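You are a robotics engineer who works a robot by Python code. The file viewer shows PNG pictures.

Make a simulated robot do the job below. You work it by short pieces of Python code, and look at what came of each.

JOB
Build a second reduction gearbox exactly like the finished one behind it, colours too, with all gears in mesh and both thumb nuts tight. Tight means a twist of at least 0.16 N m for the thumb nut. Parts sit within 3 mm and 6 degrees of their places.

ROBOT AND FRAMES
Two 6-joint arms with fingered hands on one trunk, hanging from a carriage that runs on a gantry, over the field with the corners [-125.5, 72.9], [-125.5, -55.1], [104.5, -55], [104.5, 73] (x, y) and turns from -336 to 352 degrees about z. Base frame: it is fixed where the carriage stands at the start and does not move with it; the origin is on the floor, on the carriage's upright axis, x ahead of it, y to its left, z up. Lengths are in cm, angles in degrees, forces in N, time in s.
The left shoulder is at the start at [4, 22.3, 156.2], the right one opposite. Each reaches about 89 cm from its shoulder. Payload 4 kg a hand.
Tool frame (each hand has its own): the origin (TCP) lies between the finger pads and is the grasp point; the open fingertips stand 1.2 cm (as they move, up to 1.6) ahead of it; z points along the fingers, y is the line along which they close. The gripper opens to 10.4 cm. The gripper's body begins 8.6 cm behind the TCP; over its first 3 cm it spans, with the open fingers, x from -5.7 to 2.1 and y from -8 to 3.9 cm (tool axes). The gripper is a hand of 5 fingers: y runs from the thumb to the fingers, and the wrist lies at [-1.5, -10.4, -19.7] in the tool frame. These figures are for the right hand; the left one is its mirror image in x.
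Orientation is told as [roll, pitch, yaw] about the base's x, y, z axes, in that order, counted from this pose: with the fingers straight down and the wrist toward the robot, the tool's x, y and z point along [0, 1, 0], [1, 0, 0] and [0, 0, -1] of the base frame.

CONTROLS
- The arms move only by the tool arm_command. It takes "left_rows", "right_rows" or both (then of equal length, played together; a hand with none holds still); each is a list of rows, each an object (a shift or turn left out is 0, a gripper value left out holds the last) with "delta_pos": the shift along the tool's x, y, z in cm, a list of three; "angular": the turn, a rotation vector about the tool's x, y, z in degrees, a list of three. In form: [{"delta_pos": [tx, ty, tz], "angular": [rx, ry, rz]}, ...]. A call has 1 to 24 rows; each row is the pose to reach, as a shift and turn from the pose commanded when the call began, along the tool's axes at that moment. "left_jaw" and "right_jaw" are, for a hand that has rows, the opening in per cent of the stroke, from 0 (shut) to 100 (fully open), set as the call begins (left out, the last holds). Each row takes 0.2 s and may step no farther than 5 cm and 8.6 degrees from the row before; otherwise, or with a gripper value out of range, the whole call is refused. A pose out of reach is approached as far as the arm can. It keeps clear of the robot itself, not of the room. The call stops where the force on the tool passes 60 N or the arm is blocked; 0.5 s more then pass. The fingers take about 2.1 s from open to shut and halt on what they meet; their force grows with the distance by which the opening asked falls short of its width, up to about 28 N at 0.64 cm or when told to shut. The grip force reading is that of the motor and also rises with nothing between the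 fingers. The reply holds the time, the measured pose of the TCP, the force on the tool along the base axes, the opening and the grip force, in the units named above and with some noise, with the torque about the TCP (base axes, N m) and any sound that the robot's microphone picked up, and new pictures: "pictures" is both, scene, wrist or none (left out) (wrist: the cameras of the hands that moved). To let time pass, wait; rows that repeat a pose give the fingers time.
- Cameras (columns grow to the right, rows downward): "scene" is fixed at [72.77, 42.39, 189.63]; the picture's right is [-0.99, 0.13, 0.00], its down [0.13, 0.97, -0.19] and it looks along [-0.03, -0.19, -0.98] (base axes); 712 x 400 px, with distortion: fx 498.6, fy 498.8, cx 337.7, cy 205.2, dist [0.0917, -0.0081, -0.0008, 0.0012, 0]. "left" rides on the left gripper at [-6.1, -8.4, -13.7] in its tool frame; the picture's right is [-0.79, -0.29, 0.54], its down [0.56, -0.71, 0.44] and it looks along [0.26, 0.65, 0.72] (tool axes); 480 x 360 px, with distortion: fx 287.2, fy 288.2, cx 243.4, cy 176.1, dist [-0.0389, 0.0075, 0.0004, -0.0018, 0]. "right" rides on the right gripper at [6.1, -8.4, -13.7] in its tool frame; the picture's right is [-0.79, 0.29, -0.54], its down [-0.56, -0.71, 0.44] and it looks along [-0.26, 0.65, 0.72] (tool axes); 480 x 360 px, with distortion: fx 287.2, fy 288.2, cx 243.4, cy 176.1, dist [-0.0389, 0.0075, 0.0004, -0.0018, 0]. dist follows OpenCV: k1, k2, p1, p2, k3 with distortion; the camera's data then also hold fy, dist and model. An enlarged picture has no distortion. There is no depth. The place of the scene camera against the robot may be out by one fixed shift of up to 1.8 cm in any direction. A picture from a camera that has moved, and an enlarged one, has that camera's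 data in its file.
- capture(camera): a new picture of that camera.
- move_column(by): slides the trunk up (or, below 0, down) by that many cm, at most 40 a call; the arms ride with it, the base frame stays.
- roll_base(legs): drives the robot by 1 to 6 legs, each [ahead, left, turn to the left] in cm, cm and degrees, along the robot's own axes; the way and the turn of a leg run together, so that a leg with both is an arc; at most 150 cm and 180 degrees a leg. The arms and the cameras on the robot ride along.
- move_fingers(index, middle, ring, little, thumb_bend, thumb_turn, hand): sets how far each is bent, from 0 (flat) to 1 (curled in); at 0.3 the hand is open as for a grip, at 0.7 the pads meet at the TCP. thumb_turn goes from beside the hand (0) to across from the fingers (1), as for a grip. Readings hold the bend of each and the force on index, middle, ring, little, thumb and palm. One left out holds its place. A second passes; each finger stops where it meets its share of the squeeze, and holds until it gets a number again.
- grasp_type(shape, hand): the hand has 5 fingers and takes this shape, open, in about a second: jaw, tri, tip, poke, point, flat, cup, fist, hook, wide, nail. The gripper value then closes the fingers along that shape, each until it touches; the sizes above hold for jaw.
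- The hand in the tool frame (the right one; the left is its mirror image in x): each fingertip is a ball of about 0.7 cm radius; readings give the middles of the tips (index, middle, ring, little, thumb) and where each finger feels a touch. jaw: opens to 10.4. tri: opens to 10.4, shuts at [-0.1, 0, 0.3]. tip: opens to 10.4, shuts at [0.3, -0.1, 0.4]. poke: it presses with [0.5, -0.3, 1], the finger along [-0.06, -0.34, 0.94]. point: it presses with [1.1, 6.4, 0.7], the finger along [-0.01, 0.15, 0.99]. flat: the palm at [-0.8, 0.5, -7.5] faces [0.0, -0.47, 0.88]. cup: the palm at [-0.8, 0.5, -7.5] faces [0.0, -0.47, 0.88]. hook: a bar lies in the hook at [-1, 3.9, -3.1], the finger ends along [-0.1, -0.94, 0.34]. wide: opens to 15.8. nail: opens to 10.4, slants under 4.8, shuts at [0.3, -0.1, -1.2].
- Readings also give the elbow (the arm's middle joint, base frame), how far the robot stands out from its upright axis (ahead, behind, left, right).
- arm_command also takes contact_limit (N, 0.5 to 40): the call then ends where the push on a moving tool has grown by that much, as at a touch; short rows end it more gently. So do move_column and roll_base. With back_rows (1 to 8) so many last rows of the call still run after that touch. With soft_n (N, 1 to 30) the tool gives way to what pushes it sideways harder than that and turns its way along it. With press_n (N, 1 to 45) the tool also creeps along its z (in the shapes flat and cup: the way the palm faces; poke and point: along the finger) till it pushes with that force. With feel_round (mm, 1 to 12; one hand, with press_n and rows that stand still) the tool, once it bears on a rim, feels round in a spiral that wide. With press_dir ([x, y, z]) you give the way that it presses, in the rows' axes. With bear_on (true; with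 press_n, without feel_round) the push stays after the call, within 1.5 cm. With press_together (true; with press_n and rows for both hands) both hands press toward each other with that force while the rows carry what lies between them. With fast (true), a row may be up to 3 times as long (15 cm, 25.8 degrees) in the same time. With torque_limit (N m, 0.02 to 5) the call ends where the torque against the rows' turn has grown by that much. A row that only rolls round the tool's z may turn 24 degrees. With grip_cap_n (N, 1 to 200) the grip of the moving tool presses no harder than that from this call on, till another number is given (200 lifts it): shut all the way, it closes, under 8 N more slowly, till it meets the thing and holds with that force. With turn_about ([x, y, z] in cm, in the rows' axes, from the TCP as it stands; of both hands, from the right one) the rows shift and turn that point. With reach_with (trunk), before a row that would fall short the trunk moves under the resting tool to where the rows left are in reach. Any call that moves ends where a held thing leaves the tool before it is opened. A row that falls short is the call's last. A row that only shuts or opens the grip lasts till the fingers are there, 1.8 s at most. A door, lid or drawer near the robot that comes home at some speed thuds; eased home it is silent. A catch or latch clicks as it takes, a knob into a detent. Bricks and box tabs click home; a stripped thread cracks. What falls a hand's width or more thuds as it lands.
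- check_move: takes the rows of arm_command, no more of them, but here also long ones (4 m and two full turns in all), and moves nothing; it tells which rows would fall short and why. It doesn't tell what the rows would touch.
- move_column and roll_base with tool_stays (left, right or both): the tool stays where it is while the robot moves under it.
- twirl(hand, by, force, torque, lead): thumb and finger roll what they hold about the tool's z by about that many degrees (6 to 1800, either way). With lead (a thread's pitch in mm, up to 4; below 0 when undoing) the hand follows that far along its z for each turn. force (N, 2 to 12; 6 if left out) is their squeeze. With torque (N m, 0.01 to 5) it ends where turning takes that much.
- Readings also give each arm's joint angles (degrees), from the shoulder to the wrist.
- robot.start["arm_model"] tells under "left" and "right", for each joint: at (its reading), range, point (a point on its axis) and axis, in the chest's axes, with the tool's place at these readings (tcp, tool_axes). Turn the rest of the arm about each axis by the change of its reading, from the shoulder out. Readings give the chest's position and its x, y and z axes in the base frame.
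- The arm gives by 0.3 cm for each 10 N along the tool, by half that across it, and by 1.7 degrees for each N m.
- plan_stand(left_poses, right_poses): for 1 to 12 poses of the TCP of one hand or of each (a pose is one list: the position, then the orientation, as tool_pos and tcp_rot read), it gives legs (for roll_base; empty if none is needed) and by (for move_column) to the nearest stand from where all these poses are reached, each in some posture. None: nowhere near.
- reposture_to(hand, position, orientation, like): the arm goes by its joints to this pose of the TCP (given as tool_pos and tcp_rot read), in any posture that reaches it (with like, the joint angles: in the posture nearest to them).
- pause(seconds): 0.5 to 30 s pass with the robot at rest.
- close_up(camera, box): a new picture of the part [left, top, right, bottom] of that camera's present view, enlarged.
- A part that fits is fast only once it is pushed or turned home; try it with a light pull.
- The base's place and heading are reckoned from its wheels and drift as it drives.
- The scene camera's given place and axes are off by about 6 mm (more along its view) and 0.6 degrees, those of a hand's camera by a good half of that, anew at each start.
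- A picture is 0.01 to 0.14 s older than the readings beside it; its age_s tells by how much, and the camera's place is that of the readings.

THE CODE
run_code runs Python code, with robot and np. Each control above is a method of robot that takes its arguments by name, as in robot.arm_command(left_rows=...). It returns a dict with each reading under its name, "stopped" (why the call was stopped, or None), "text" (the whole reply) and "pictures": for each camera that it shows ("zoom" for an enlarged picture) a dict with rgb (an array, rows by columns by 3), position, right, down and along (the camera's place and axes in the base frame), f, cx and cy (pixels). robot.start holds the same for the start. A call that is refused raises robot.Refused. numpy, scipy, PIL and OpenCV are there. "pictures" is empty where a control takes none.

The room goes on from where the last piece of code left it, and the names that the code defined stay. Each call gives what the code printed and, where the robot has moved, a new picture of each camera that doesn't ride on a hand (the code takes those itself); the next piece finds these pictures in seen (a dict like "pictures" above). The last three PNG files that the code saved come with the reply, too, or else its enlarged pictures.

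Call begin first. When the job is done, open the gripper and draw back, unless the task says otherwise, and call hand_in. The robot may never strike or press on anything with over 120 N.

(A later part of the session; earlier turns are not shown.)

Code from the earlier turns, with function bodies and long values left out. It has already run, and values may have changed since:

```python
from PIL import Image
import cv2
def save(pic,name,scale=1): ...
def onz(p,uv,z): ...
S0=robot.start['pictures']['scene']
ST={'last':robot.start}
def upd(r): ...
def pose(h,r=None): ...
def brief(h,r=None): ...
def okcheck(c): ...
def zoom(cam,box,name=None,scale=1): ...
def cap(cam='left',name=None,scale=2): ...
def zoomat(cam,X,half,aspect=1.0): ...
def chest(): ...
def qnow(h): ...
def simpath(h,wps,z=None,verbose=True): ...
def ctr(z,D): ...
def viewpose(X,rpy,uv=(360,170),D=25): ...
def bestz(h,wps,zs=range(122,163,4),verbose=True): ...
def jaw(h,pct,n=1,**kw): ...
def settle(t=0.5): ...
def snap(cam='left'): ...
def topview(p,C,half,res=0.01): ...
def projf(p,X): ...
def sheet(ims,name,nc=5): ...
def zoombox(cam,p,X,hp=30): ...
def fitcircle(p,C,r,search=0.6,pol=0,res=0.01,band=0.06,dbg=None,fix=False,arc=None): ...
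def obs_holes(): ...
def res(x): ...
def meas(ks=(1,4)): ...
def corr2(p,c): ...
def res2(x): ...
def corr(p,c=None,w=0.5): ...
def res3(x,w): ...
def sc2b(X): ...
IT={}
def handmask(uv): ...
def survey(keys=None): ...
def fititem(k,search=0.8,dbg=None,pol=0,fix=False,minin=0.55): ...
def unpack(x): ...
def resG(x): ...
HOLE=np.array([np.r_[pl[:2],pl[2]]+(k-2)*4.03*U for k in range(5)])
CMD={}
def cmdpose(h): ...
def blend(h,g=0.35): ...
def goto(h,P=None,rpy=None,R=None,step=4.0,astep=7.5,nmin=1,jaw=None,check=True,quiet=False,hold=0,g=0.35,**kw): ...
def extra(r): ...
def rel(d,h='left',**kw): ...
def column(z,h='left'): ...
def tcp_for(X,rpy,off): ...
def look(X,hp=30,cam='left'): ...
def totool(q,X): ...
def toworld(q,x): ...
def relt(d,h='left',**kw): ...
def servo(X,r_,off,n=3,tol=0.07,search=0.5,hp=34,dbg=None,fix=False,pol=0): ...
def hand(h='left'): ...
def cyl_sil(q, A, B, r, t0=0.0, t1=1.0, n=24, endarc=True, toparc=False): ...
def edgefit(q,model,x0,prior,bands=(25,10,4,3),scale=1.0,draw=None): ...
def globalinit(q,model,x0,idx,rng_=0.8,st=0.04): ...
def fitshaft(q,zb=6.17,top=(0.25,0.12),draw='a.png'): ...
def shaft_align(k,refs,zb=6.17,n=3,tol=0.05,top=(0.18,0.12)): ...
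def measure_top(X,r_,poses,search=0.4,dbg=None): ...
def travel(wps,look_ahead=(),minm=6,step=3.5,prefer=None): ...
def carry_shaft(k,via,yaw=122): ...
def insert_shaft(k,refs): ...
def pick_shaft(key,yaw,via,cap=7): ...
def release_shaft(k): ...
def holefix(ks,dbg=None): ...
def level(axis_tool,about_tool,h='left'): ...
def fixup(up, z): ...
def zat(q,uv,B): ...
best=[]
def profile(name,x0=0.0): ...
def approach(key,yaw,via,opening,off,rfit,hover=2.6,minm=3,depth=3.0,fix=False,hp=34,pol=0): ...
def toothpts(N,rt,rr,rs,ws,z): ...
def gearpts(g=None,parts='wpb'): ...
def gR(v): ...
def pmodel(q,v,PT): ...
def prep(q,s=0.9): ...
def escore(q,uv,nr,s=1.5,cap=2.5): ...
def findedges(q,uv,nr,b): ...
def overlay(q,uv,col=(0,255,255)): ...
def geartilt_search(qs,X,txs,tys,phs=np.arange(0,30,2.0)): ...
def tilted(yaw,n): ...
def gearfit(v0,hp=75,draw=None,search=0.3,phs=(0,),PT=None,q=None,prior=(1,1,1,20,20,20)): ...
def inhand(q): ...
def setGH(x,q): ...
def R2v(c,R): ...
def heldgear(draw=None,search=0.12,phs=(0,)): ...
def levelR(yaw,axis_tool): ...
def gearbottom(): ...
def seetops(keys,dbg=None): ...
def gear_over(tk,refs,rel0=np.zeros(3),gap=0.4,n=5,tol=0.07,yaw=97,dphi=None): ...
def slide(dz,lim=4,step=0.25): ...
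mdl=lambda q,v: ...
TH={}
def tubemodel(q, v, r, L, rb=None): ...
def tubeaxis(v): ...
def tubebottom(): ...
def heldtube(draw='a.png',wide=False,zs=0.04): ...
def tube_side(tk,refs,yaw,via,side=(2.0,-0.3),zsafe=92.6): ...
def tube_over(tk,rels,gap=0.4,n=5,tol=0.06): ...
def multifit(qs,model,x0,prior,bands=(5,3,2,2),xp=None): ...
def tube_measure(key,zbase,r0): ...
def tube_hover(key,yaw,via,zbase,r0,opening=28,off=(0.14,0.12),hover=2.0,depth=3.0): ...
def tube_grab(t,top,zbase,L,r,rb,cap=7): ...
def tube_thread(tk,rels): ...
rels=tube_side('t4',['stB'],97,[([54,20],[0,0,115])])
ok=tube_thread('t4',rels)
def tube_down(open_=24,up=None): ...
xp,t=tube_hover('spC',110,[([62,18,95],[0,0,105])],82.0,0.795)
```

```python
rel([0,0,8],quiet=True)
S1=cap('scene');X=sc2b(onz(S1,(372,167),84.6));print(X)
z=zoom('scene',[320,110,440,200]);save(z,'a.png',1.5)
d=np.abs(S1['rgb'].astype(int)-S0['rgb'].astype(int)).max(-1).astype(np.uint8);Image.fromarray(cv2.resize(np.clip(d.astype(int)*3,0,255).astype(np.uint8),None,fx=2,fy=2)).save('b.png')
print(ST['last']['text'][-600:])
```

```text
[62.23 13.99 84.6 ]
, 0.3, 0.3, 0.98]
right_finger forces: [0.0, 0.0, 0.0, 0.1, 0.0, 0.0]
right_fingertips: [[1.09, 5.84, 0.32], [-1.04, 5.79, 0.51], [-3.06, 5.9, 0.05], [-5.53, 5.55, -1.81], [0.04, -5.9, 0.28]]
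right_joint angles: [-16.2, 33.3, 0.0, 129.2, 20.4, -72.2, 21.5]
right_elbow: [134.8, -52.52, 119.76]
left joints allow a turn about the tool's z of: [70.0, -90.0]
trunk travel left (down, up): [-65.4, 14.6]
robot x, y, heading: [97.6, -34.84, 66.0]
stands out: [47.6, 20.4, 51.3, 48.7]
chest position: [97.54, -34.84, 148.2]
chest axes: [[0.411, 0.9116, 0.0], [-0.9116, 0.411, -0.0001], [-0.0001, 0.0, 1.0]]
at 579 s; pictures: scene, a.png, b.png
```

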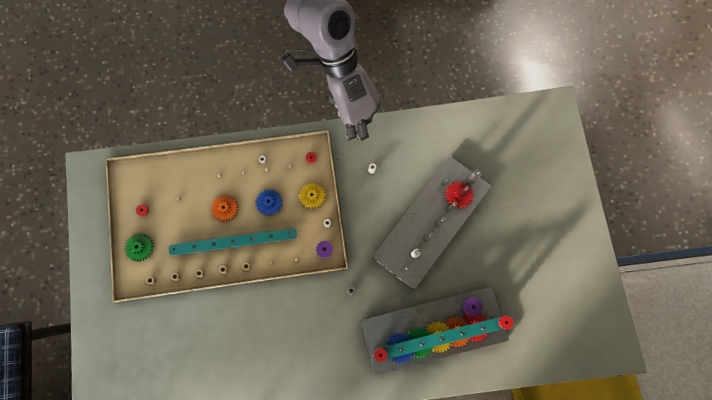

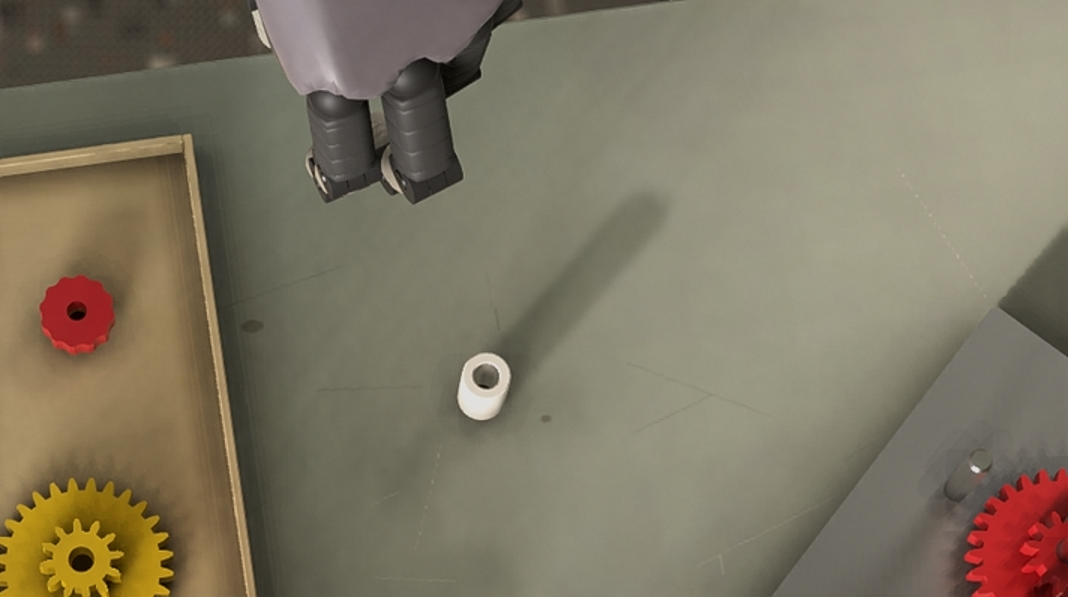

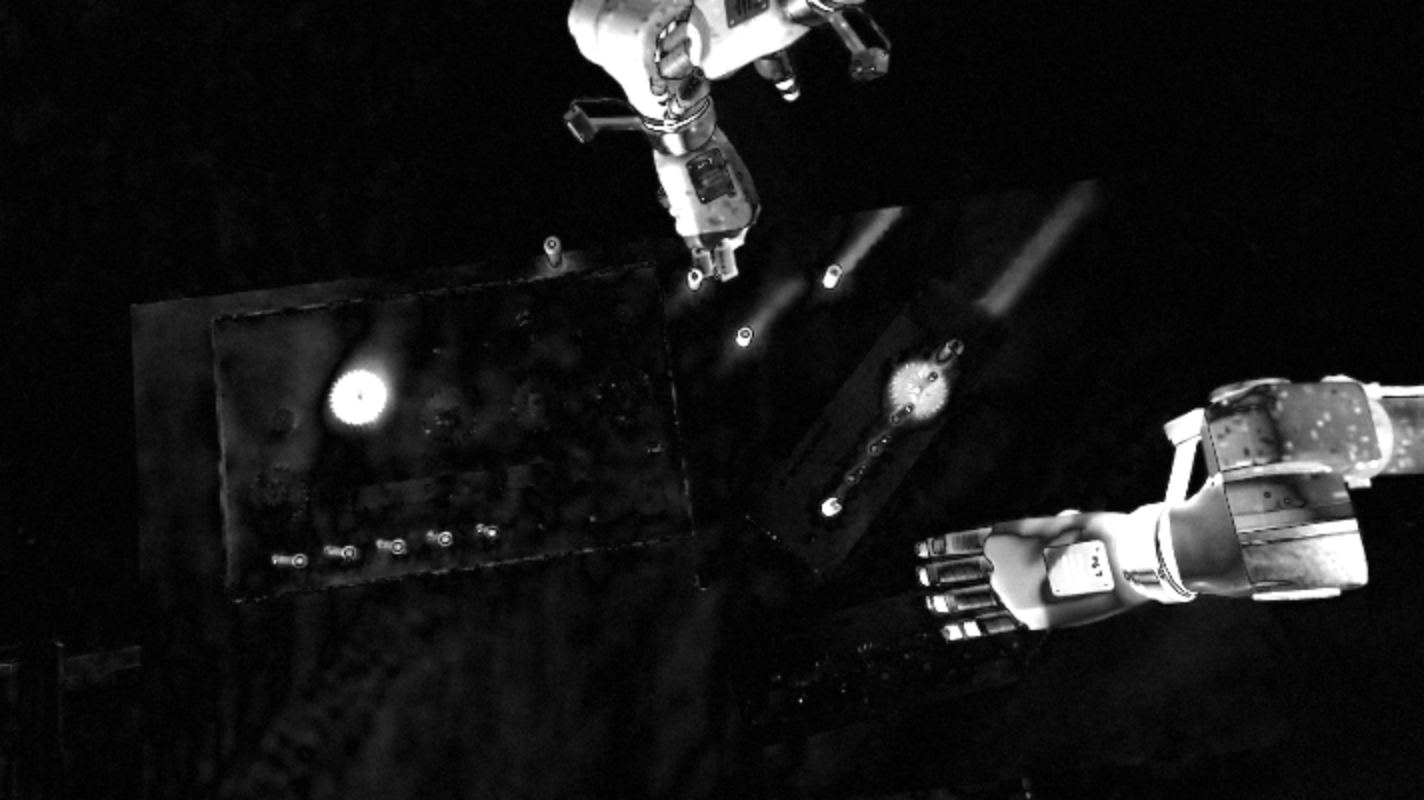

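```python
def tube_hover(key,yaw,via,zbase,r0,opening=28,off=(0.14,0.1),hover=2.0,depth=3.0):
    rp=[0,0,yaw];X=IT[key];jaw('left',opening);P=tcp_for(X,rp,[off[0],off[1],hover])
    travel(via+[(P+[0,0,4],rp),(P,rp)],[(P-[0,0,depth],rp),(P+[0,0,9],rp)],minm=3)
    for i in range(3):
        settle();xp,q=tube_measure(key,zbase,r0)
        if abs(xp[3]-r0)>0.04 or TM['n']<45: raise RuntimeError('part not found')
        IT[key]=xp[:3].copy();t=totool(q,xp[:3]);e=t[:2]-off
        if np.linalg.norm(e)<0.12 or i==2: break
        relt([e[0],e[1],0],quiet=True)
    return xp,t
TM={}
def tube_measure(key,zbase,r0,fixz=False):
    X=IT[key];q=look((X+np.r_[X[:2],zbase])/2,40)
    mdl=lambda q,v:cyl_sil(q,np.array([v[0],v[1],v[2]-0.05]),np.array([v[0],v[1],zbase+0.05]),v[3],0.02,0.98,toparc=True)
    c=[(escore(q,*mdl(q,[X[0]+a,X[1]+b,X[2]+d,r0])),a,b,d) for a in np.arange(-.48,.49,.06) for b in np.arange(-.48,.49,.06) for d in ((0,) if fixz else (-.2,-.1,0,.1,.2))];s_,a,b,d=max(c)
    xp,n=multifit([q],mdl,[X[0]+a,X[1]+b,X[2]+d,r0],[1,1,0.002 if fixz else 1,0.002 if fixz else 1],bands=(5,3,2));TM['n']=n
    print(' tube',xp,'L',round(xp[2]-zbase,2),n,'tool',totool(q,xp[:3]));Image.fromarray(overlay(q,mdl(q,xp)[0])).save('b.png');return xp,q
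def tube_grab(key,t,top,zbase,L,r,rb,cap=7,off=(0.14,0.1)):
    r_=relt([0,0,t[2]-top],step=0.6,contact_limit=3);settle()
    if r_['stopped']: hand()
    for i in range(2):
        xp,q=tube_measure(key,zbase,r,True);e=totool(q,xp[:3])[:2]-off
        if np.linalg.norm(e)<0.15 or TM['n']<40: break
        relt([e[0],e[1],0],quiet=True);settle()
    jaw('left',0,grip_cap_n=cap);settle(1);hand();z0=corr(snap())['tcp'][2]-zbase-L;print('top z',z0)
    TH.update(v=np.array([0.12,0.1,z0,0,0]),r=r,L=L,rb=rb,z0=z0)
    rel([0,0,1.0],step=0.3,quiet=True);settle();hand();rel([0,0,3],step=1,quiet=True);settle();hand();heldtube('a.png',True)
IT['spC']=np.array([62.25,13.95,84.65])
xp,t=tube_hover('spC',110,[],82.0,0.795)
tube_grab('spC',t,-0.45,82.0,2.68,0.795,0.48)
```

```text
left pos [62.64, 14.07, 86.65] rot [0.1, 0.0, 110.2] F [0.2, 0.6, -0.2] w 2.82 g 0.1 ff [0.0, 0.0, 0.0, 0.0, 0.0, 0.0] stop None
 tube [62.24 14.07 84.64  0.79] L 2.64 75 tool [0.37 0.11 2.02]
 tube [62.19 13.99 84.64  0.79] L 2.64 78 tool [0.06 0.12 2.  ]
left pos [62.21, 13.72, 84.31] rot [0.2, 0.0, 110.2] F [-0.4, 0.0, 0.1] w 2.82 g 0.1 ff [0.0, 0.0, 0.0, 0.0, 0.1, 0.1] stop None
 tube [62.21 13.97 84.64  0.8 ] L 2.64 96 tool [-0.07  0.17 -0.3 ]
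 tube [62.27 14.01 84.64  0.8 ] L 2.64 87 tool [ 0.17  0.02 -0.3 ]
tips [[-0.68, 0.92, 0.35], [0.95, 1.09, 0.37]] [0.02, -1.29, 0.21] touch [[-0.25, 0.56, 0.36], [0.74, 0.72, 0.4], None, None, [0.08, -0.67, 0.31]] ff [3.4, 4.0, 0.0, 0.1, 6.3, 0.0] F [0.1, -0.25, 0.07]
top z -0.3459109092813226
tips [[-0.68, 0.92, 0.35], [0.95, 1.09, 0.37]] [0.02, -1.29, 0.21] touch [[-0.21, 0.65, 0.33], [0.69, 0.76, 0.45], None, None, [0.02, -0.65, 0.31]] ff [3.6, 4.2, 0.1, 0.0, 6.4, 0.0] F [0.14, 0.03, 0.06]
tips [[-0.68, 0.92, 0.35], [0.95, 1.09, 0.37]] [0.02, -1.29, 0.21] touch [[-0.21, 0.57, 0.35], [0.69, 0.68, 0.37], None, None, [0.15, -0.76, 0.35]] ff [3.5, 4.1, 0.1, 0.0, 6.3, 0.0] F [-0.02, 0.0, 0.04]
 tube [ 0.2  -0.09 -0.35  0.34 -0.62] bottom [ 0.21 -0.12  2.33] n 63
at 591 s; pictures: scene, b.png, a.png
```

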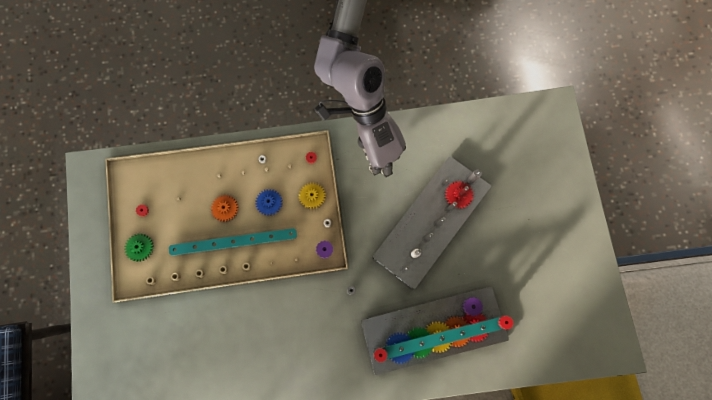

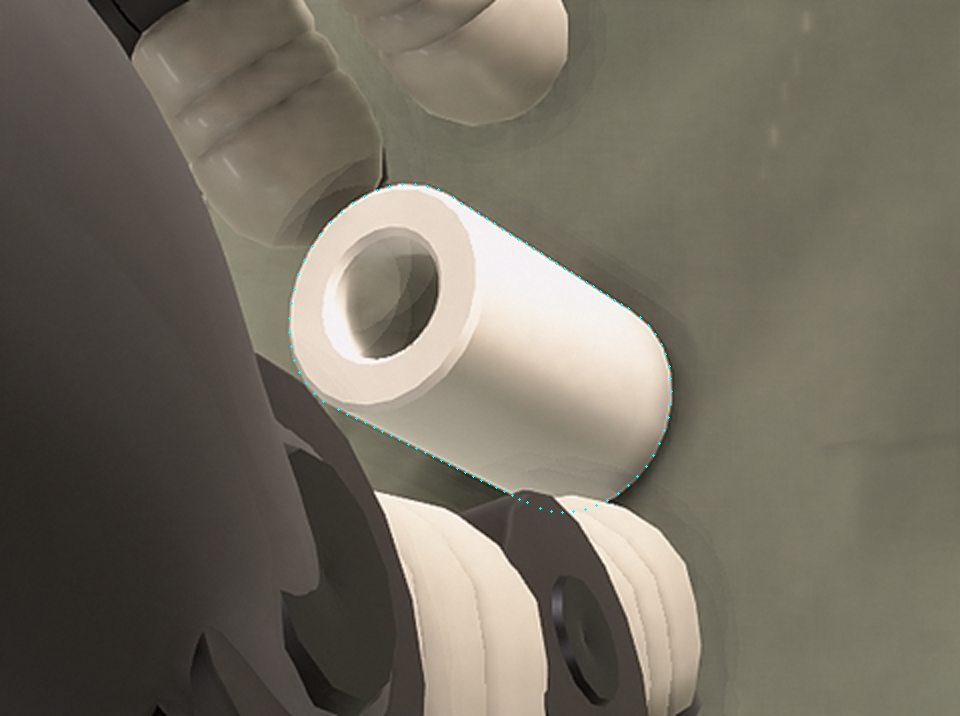

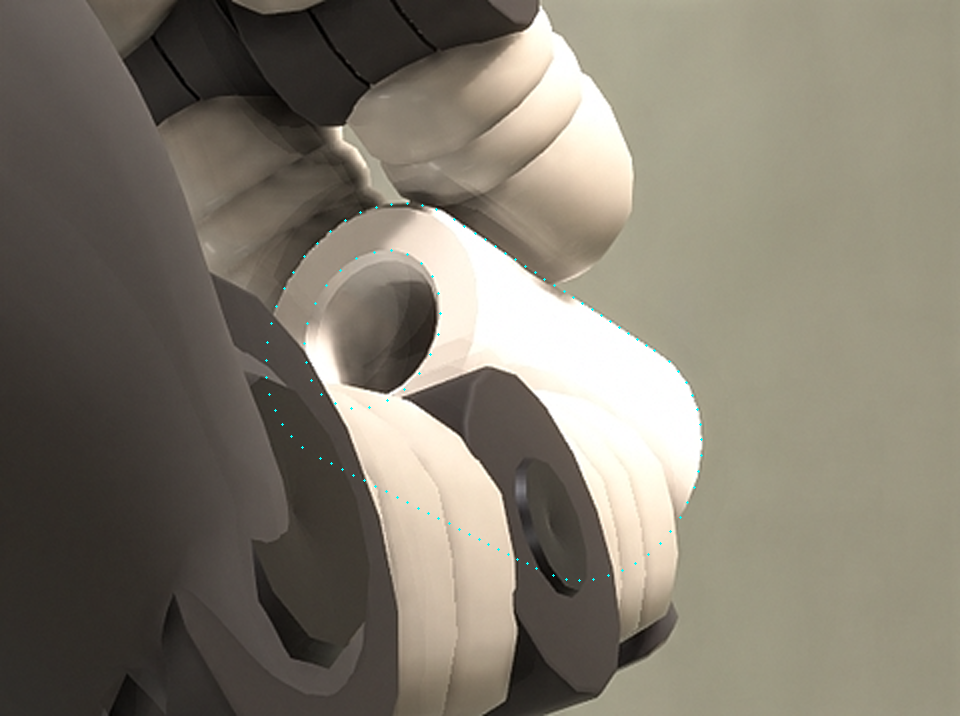

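```python
rel([0,0,7],step=2,quiet=True)
rels=tube_side('t3',['t4'],97,[([56,22],[0,0,102])]);print(rels)
ok=tube_thread('t3',rels);print(ok)
if ok:
    tube_down();save(look(HOLE[3]+[0,0,3],70),'a.png',2)
    save(zoom('scene',[290,180,370,270]),'c.png',2)
```

```text
left pos [51.47, 30.6, 93.62] rot [-0.1, -0.5, 96.9] F [-0.3, -0.4, 0.2] w 0.81 g 6.3 ff [3.2, 4.4, 0.1, 0.0, 6.2, 0.0] stop None
tips [[-0.68, 0.92, 0.35], [0.95, 1.09, 0.37]] [0.07, -1.32, 0.29] touch [[-0.18, 0.58, 0.35], [0.77, 0.69, 0.44], None, None, [0.12, -0.74, 0.32]] ff [3.4, 4.4, 0.1, 0.0, 6.4, 0.1] F [-0.11, 0.15, -0.26]
 tops {'t3': [-0.0, -0.07], 't4': [-0.02, -0.1]}
 tube [ 0.25 -0.08 -0.35 -0.16 -1.44] bottom [ 0.24 -0.15  2.33] n 65
{'t4': array([0.02, 0.03, 0.  ])}
 tube [ 0.22 -0.08 -0.35 -0.06 -1.63] bottom [ 0.22 -0.16  2.33] n 61
 tops {'t4': [-0.02, -0.09]}
 err [ 1.98  0.6  -0.36] tilt 1.0
 tube [ 0.22 -0.07 -0.35 -0.35 -2.37] bottom [ 0.21 -0.18  2.33] n 60
 tops {'t4': [-0.01, -0.02]}
 err [-0.09 -0.01 -0.42] tilt 1.8
 tube [ 0.25 -0.09 -0.35 -1.05 -0.41] bottom [ 0.21 -0.11  2.33] n 64
 tops {'t4': [0.04, 0.15]}
 err [-0.    0.05 -0.16] tilt 2.1
 tube [ 0.26 -0.09 -0.35 -1.05 -0.42] bottom [ 0.21 -0.11  2.33] n 62
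 tops {'t4': [0.01, 0.0]}
 err [ 0.08 -0.12  0.09] tilt 0.4
 tube [ 0.26 -0.09 -0.35 -1.11 -0.49] bottom [ 0.21 -0.11  2.33] n 65
 tops {'t4': [0.09, -0.09]}
 err [ 0.03 -0.18  0.12] tilt 0.2
left pos [53.49, 31.05, 92.2] rot [1.1, -0.7, 96.9] F [0.7, 0.4, 0.6] w 0.86 g 7.0 ff [3.5, 5.1, 0.0, 0.0, 6.8, 0.1] stop None
tips [[-0.57, 0.82, 0.37], [0.97, 1.14, 0.35]] [0.19, -1.35, 0.2] touch [[-0.19, 0.55, 0.37], [0.68, 0.67, 0.47], None, None, [0.13, -0.65, 0.28]] ff [3.5, 5.1, 0.0, 0.0, 6.9, 0.0] F [-0.29, -0.1, -0.13]
 tube [ 0.25 -0.06 -0.35  0.35 -1.91] bottom [ 0.27 -0.15  2.33] n 65
depth [-0.06 -0.22 -0.75]
True
left pos [53.68, 31.16, 86.39] rot [1.0, -0.8, 97.0] F [-0.4, -0.3, 0.1] w 0.69 g 6.7 ff [3.3, 5.0, 0.0, 0.0, 6.5, 0.0] stop None
tips [[-0.57, 0.82, 0.37], [0.97, 1.14, 0.35]] [0.09, -1.31, 0.31] touch [[-0.22, 0.61, 0.38], [0.6, 0.74, 0.35], None, None, [0.12, -0.72, 0.29]] ff [3.2, 5.5, 0.0, 0.1, 6.8, 0.0] F [0.41, 0.25, -0.06]
bottom [53.39 31.03 84.05]
tips [[-0.71, 1.99, 0.44], [0.95, 2.06, 0.35]] [0.02, -2.11, 0.29] touch None ff [0.0, 0.0, 0.0, 0.1, 0.0, 0.0] F [0.14, 0.17, -0.09]
left pos [53.59, 31.03, 94.43] rot [1.2, -0.8, 97.0] F [0.2, -0.1, -0.5] w 2.38 g 0.1 ff [0.1, 0.0, 0.0, 0.0, 0.0, 0.0] stop None
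at 617 s; pictures: scene, b.png, a.png, c.png
```

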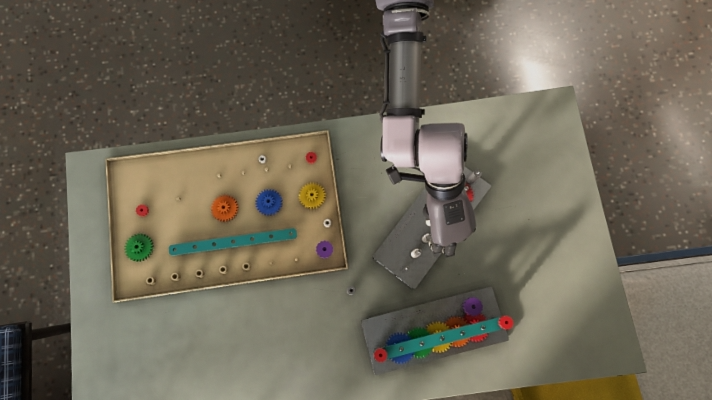

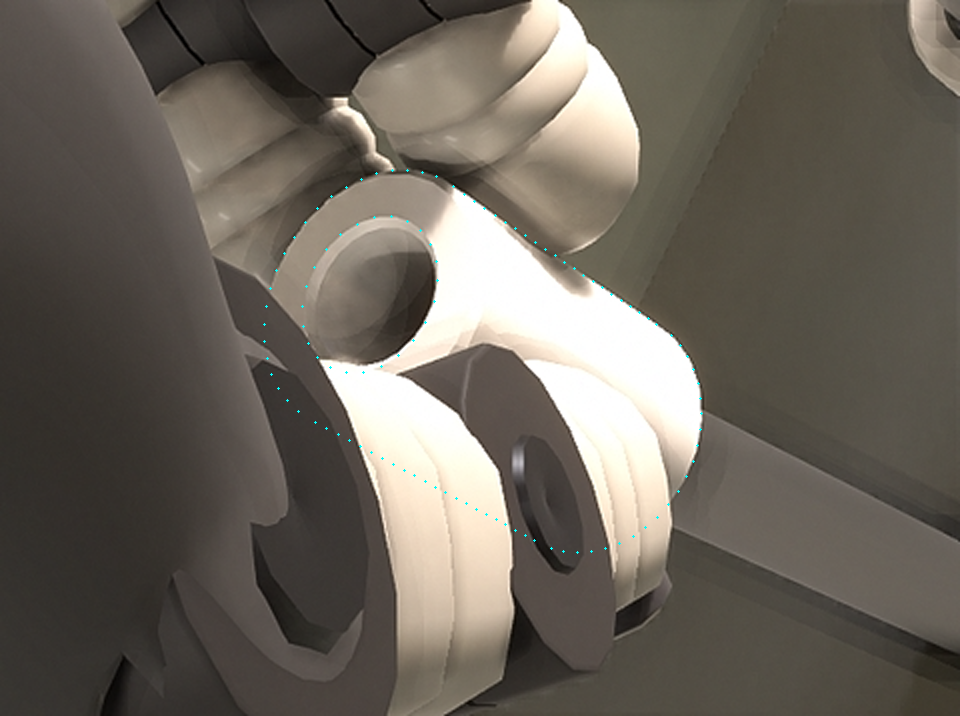

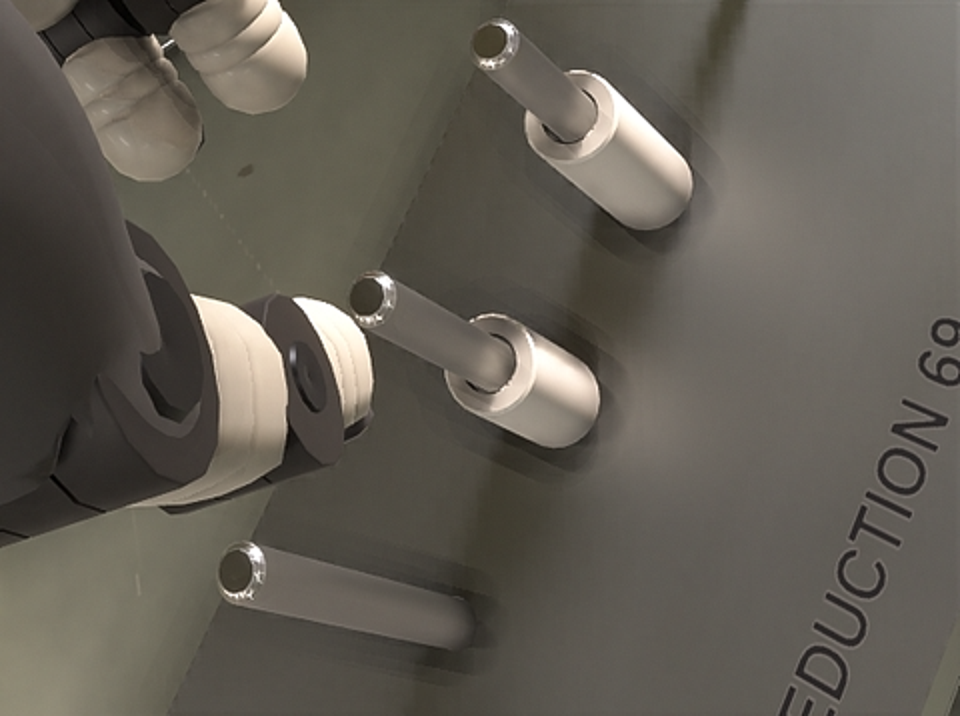

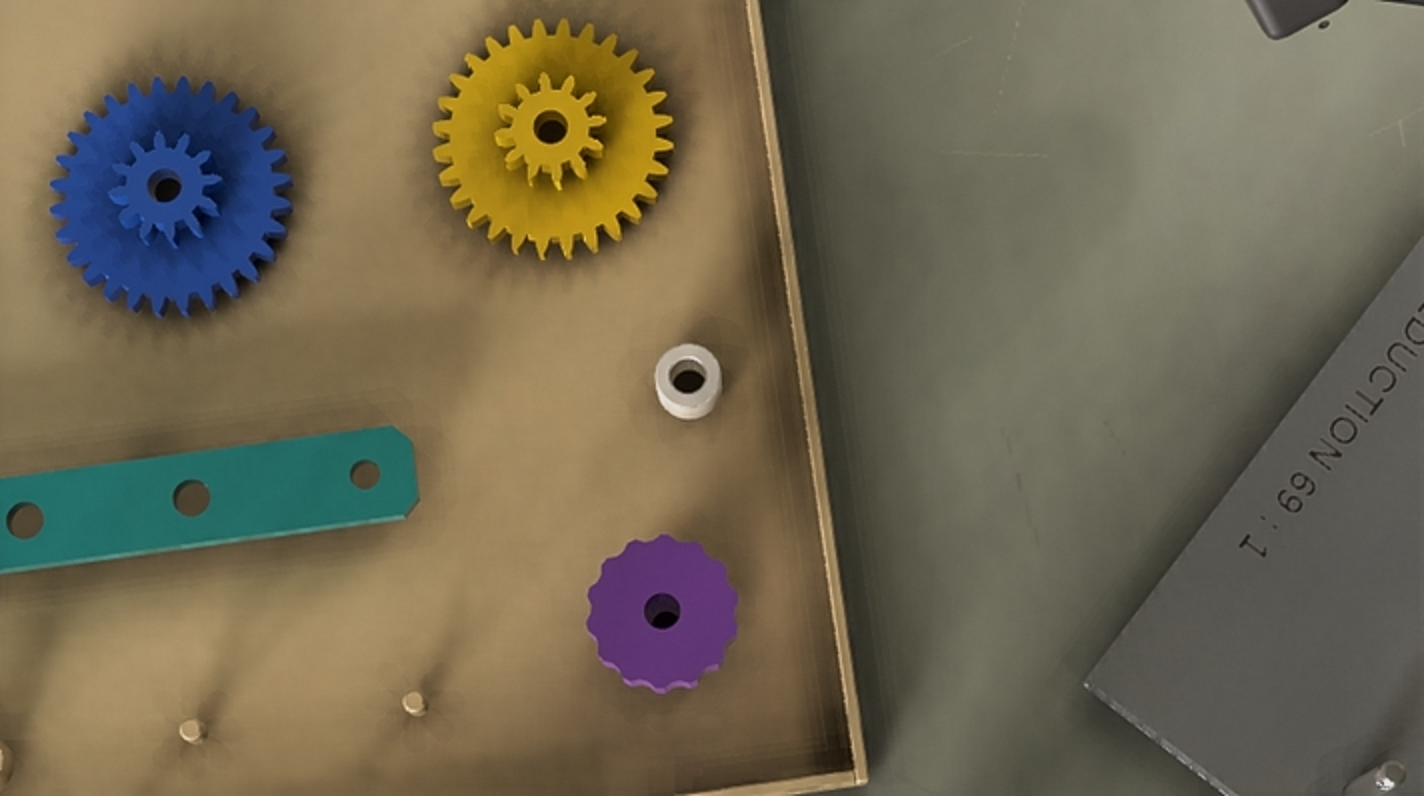

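```python
def mapview(q,C,half,res=0.025,step=1):
    I=topview(q,C,half,res).copy();n=I.shape[0]
    for gx in range(int(np.ceil(C[0]-half)),int(C[0]+half)+1,step):
        u=int((gx-C[0])/res+(n-1)/2);cv2.line(I,(u,0),(u,n),(90,90,90),1);cv2.putText(I,str(gx),(u+2,12),0,0.4,(0,0,255),1)
    for gy in range(int(np.ceil(C[1]-half)),int(C[1]+half)+1,step):
        v=int((C[1]-gy)/res+(n-1)/2);cv2.line(I,(0,v),(n,v),(90,90,90),1);cv2.putText(I,str(gy),(2,v-2),0,0.4,(0,0,255),1)
    return I
travel([([66,20,95],[0,0,95]),([81,10,92],[0,0,75])]);settle()
q=look([86,8.5,82.3],90);Image.fromarray(mapview(q,np.array([86,8.5,82.25]),7)).save('a.png');save(q,'b.png',2)
```

```text
left pos [81.25, 9.97, 92.33] rot [0.3, -0.3, 75.3] F [-0.3, 0.6, 0.3] w 2.38 g 0.1 ff [0.1, 0.1, 0.0, 0.0, 0.1, 0.1] stop None
at 621 s; pictures: scene, a.png, b.png
```

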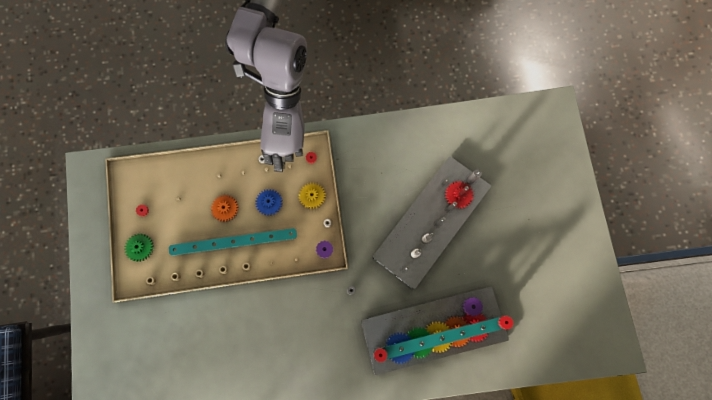

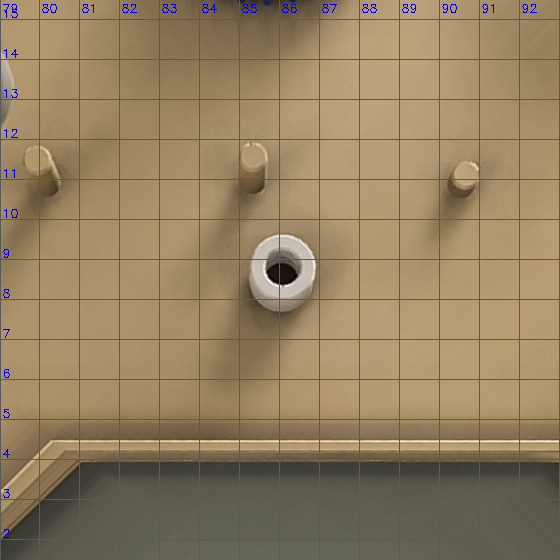

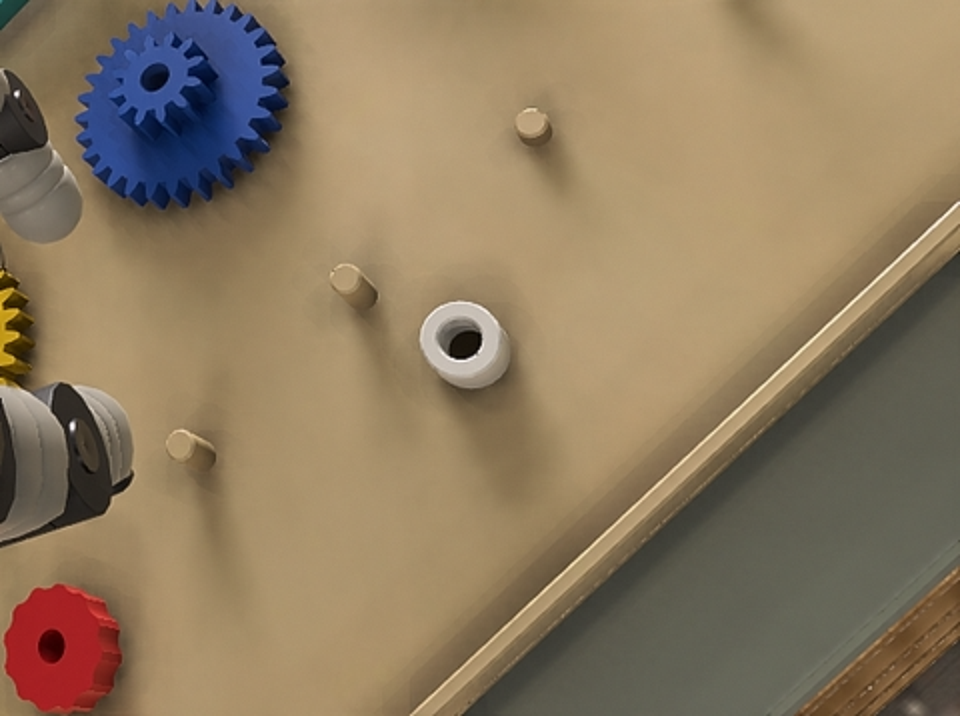

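```python
rel([2,8,8],quiet=True);column(146);goto('left',[80,28,108],[0,0,80],quiet=True)
goto('left',best[0][1],R=best[0][2],quiet=True)
jaw('left',54);profile('a.png')
upd(robot.grasp_type(shape='nail',hand='left'));jaw('left',26);settle(1);profile('b.png');hand()
jaw('left',14);profile('c.png');hand()
```

```text
tips [[-0.82, 2.03, -1.24], [0.95, -0.4, -4.77]] [-0.1, -2.22, -1.3] touch None ff [0.1, 0.1, 0.1, 0.1, 0.1, 0.0] F [-0.21, 0.08, 0.3]
tips [[-0.68, 1.36, -1.2], [1.05, -0.39, -4.72]] [0.03, -1.58, -1.28] touch None ff [0.0, 0.0, 0.1, 0.0, 0.0, 0.0] F [-0.23, 0.12, -0.16]
at 636 s; pictures: scene, a.png, b.png, c.png
```

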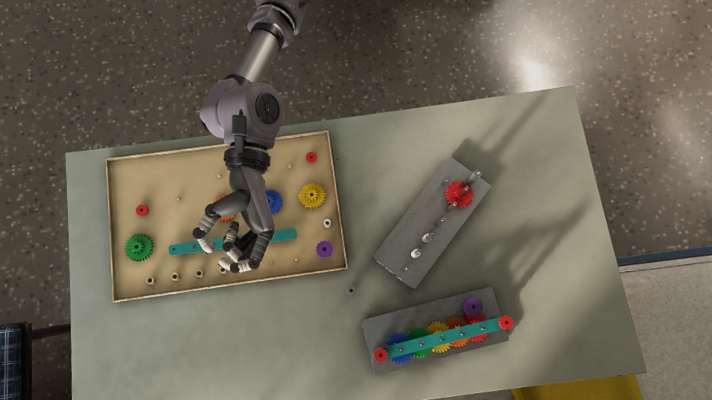

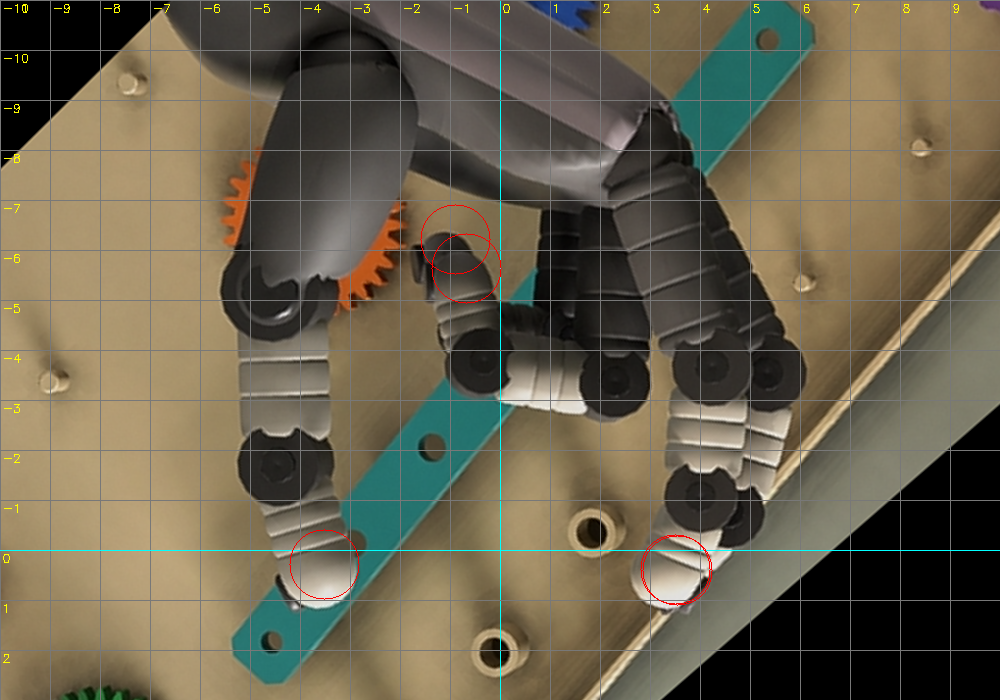

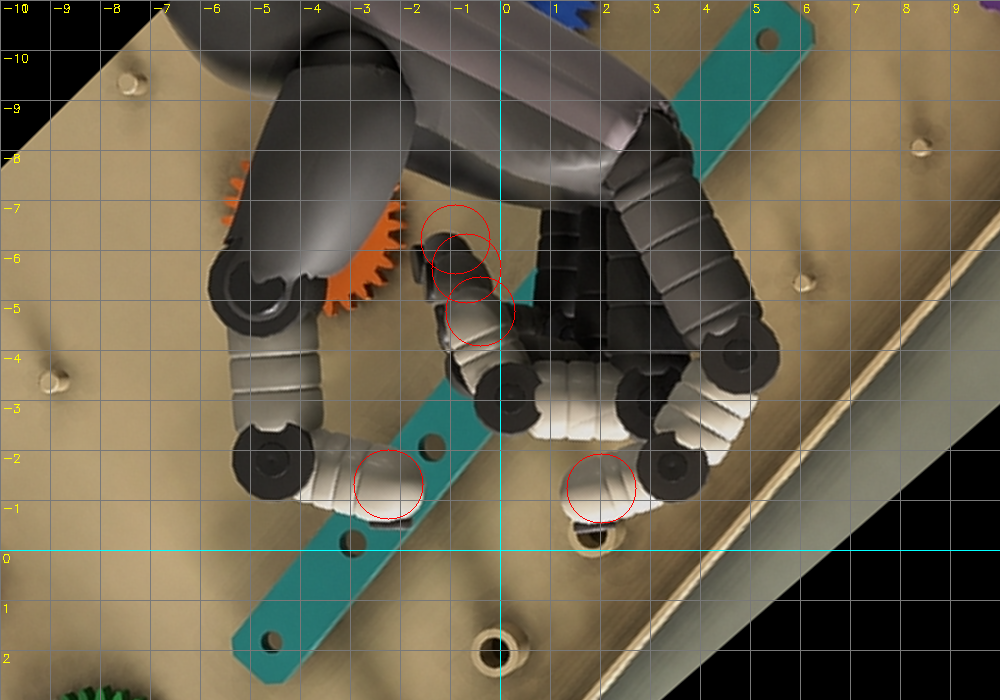

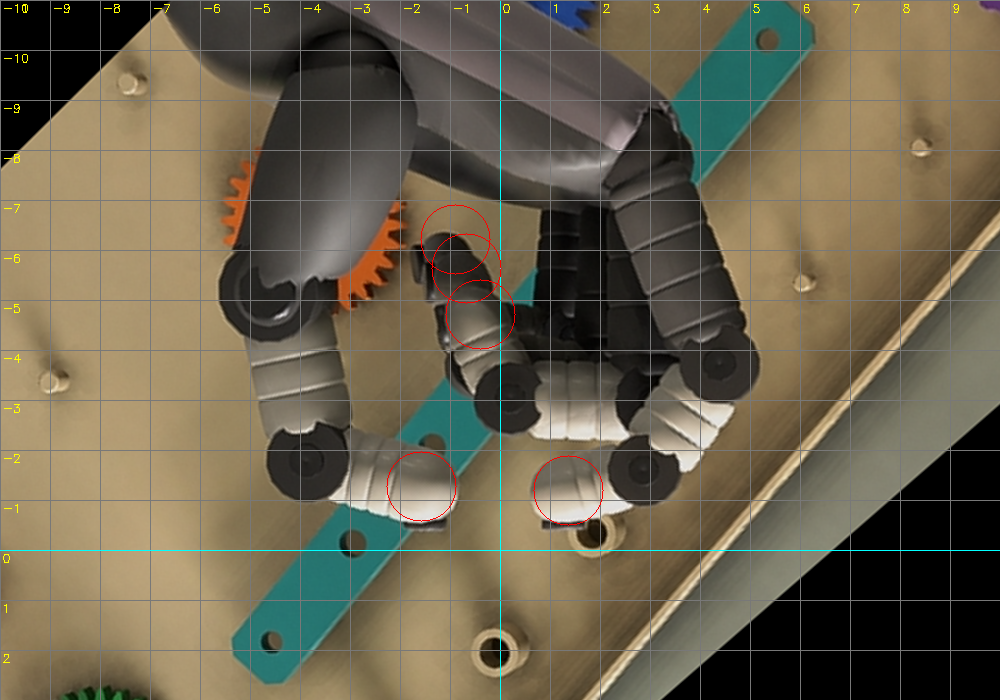

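```python
goto('left',[86,26,106],[0,0,80],quiet=True);goto('left',[86,16,97],[0,0,50],quiet=True)
IT['spA']=np.array([86.03,8.47,83.15]);NOFF=(-0.38,-0.06)
xp,t=tube_hover('spA',20,[],82.25,0.795,opening=26,off=NOFF,hover=1.2,depth=2.6)
hand();save(look(IT['spA'],70),'a.png',2)
```

```text
left pos [86.01, 9.04, 84.33] rot [-0.1, 0.1, 20.1] F [0.7, -0.2, 0.2] w 2.67 g 0.0 ff [0.1, 0.0, 0.1, 0.1, 0.0, 0.0] stop None
 tube [85.93  8.36 83.13  0.79] L 0.88 96 tool [-0.55 -0.36  1.28]
 tube [86.05  8.49 83.15  0.8 ] L 0.9 86 tool [-0.22  0.1   1.33]
 tube [85.85  8.44 83.13  0.79] L 0.88 93 tool [-0.38 -0.13  1.24]
tips [[-0.83, 1.99, -1.19], [1.05, -0.39, -4.72]] [0.0, -2.07, -1.28] touch None ff [0.0, 0.0, 0.1, 0.0, 0.0, 0.1] F [-0.01, 0.37, -0.38]
at 646 s; pictures: scene, b.png, a.png
```

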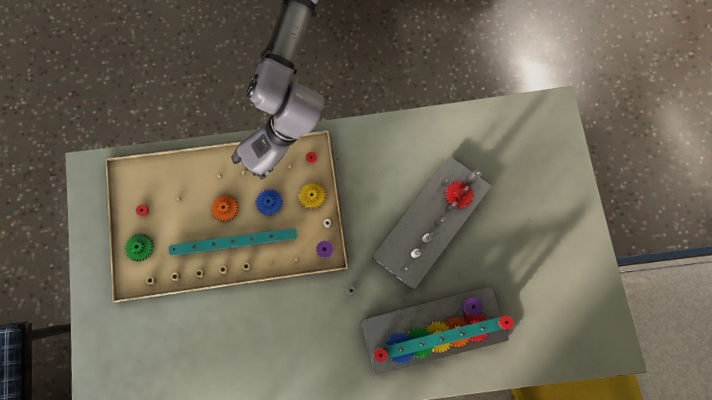

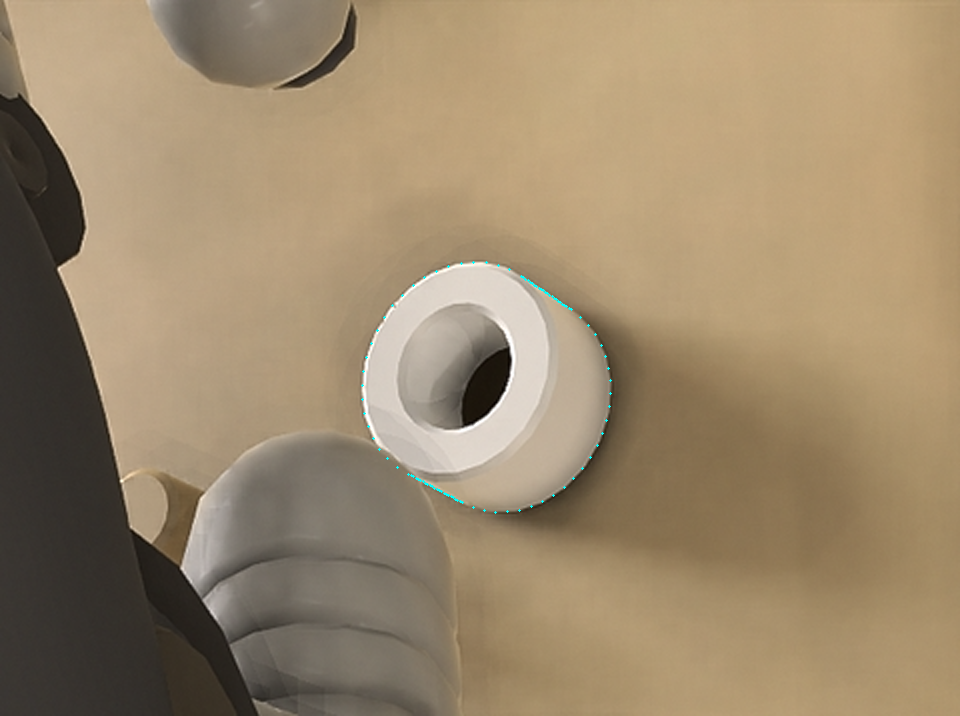

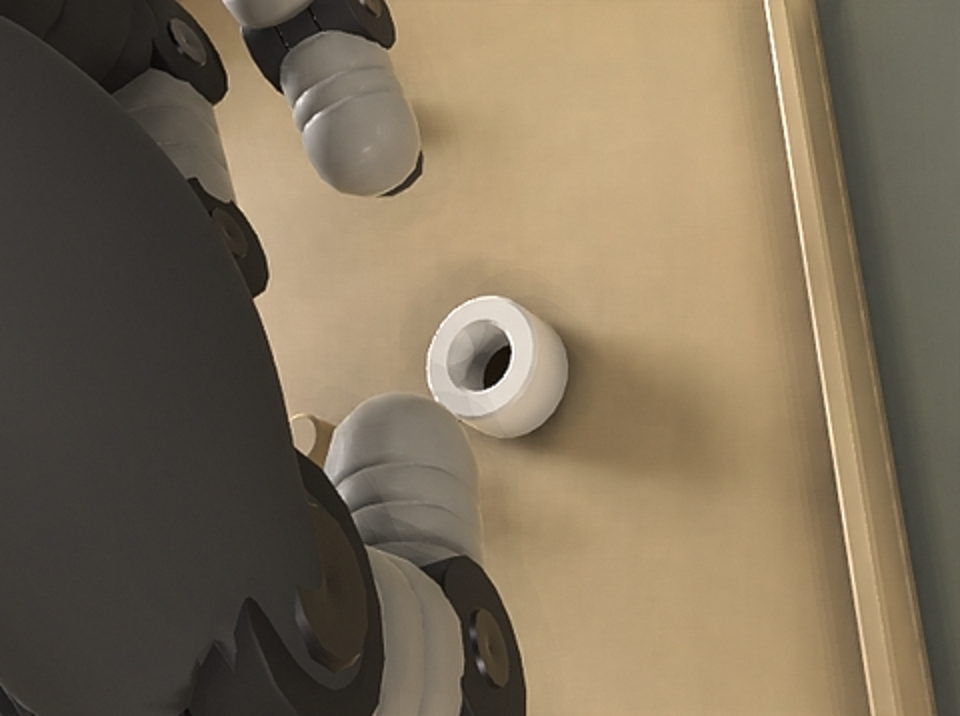

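```python
def still(n=4,**kw):
    r=upd(robot.arm_command(left_rows=[dict(delta_pos=[0,0,0])]*n,**kw));CMD['left']=None;extra(r);return r
relt([0,0,t[2]+1.0],step=0.5,contact_limit=3);settle();hand()
for i in range(3):
    xp,q=tube_measure('spA',82.25,0.795,True);e=totool(q,xp[:3])[:2]-NOFF
    if np.linalg.norm(e)<0.1 or TM['n']<40: break
    relt([e[0],e[1],0],quiet=True);settle()
r=still(4,press_n=3);brief('left');hand();xp,q=tube_measure('spA',82.25,0.795,True)
```

```text
left pos [85.87, 8.69, 82.13] rot [-0.2, 0.1, 20.1] F [0.4, 0.7, 0.1] w 2.67 g 0.0 ff [0.0, 0.1, 0.1, 0.0, 0.0, 0.0] stop None
tips [[-0.83, 1.99, -1.19], [1.05, -0.39, -4.72]] [0.0, -2.07, -1.28] touch None ff [0.0, 0.0, 0.0, 0.0, 0.1, 0.0] F [-0.03, -0.26, 0.22]
 tube [85.92  8.44 83.13  0.8 ] L 0.88 93 tool [-0.25 -0.21 -1.04]
 tube [86.05  8.36 83.13  0.8 ] L 0.88 96 tool [-0.39 -0.02 -0.97]
left pos [85.85, 8.72, 81.9] rot [-0.2, 0.0, 20.1] F [0.12, -0.12, 0.81] w 2.71 g 0.1 ff [1.7, 0.0, 0.0, 0.1, 0.4, 0.0] stop None
tips [[-0.83, 1.99, -1.19], [1.05, -0.39, -4.72]] [0.0, -2.07, -1.28] touch [[-0.98, 1.6, -0.53], None, None, None, [-0.49, -1.69, -0.52]] ff [1.7, 0.0, 0.0, 0.1, 0.4, 0.0] F [0.12, -0.12, 0.81]
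 tube [86.03  8.33 83.13  0.8 ] L 0.88 96 tool [-0.4  -0.06 -1.25]
at 650 s; pictures: scene, b.png
```

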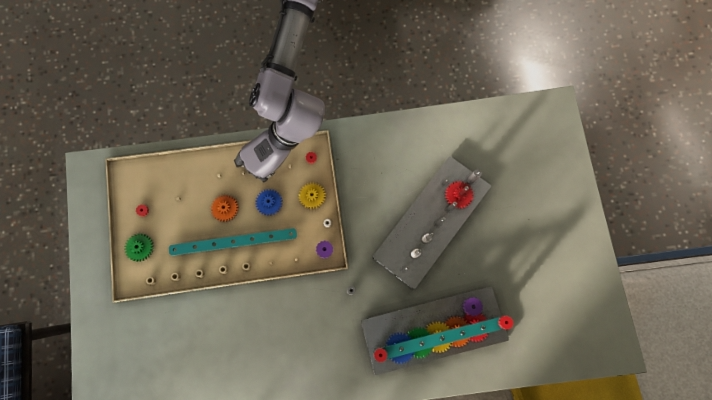

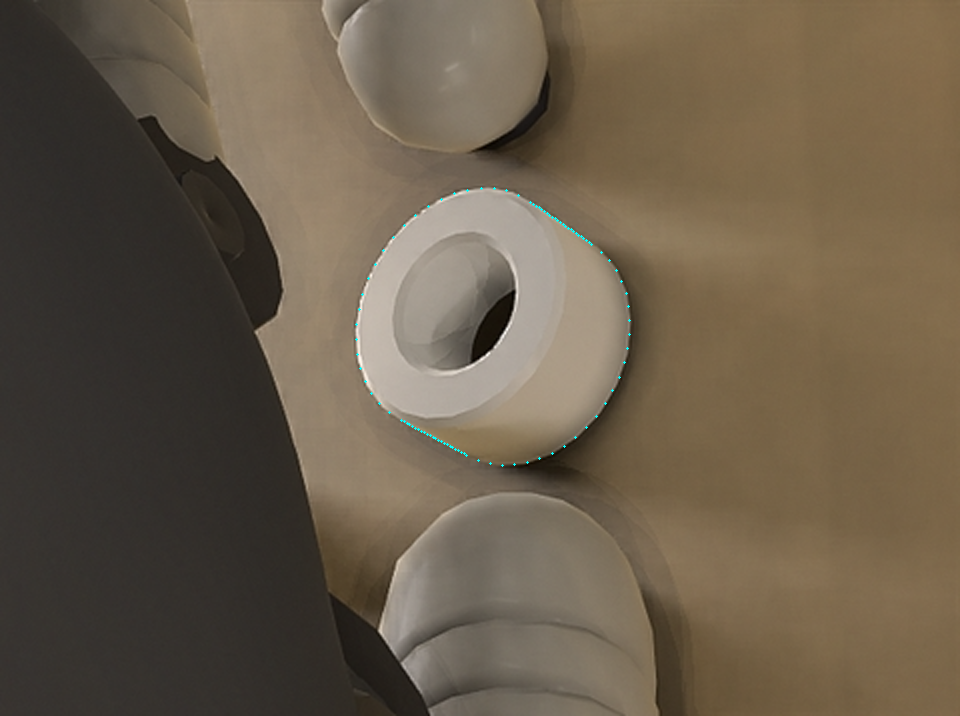

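```python
r=still(8,press_n=3,left_jaw=0,grip_cap_n=5);settle(1);hand();brief('left')
TH.update(v=np.array([-0.38,-0.06,-1.4,0,0]),r=0.797,L=0.89,rb=0.48,z0=-1.4)
heldtube('b.png',True)
rel([0,0,0.6],step=0.3);settle(1.5);hand();heldtube('a.png',True)
```

```text
tips [[-0.73, 1.03, -1.23], [1.01, -0.32, -5.68]] [-0.02, -1.46, -1.43] touch [[-0.58, 0.84, -0.92], None, None, None, [-0.34, -1.01, -1.36]] ff [5.9, 0.1, 0.1, 0.0, 4.3, 0.1] F [0.62, 0.03, 2.64]
left pos [85.87, 8.75, 81.87] rot [-0.2, 0.0, 20.1] F [0.62, 0.03, 2.64] w 1.24 g 5.1 ff [5.9, 0.1, 0.1, 0.0, 4.3, 0.1] stop None
 tube [-0.42 -0.29 -1.4  -0.57 -2.98] bottom [-0.43 -0.33 -0.51] n 73
left pos [85.72, 8.78, 82.4] rot [-0.1, 0.1, 20.1] F [0.8, 0.7, -0.1] w 1.15 g 5.1 ff [3.4, 0.1, 0.0, 0.0, 3.4, 0.0] stop None
tips [[-0.7, 0.99, -1.28], [1.01, -0.32, -5.68]] [-0.11, -1.48, -1.29] touch [[-0.52, 0.59, -1.02], None, None, None, [-0.35, -1.03, -1.24]] ff [4.7, 0.0, 0.0, 0.0, 4.6, 0.0] F [0.08, -0.11, -0.1]
 tube [-0.49 -0.36 -1.4  -0.08 -3.87] bottom [-0.49 -0.42 -0.51] n 61
at 655 s; pictures: scene, b.png, a.png
```

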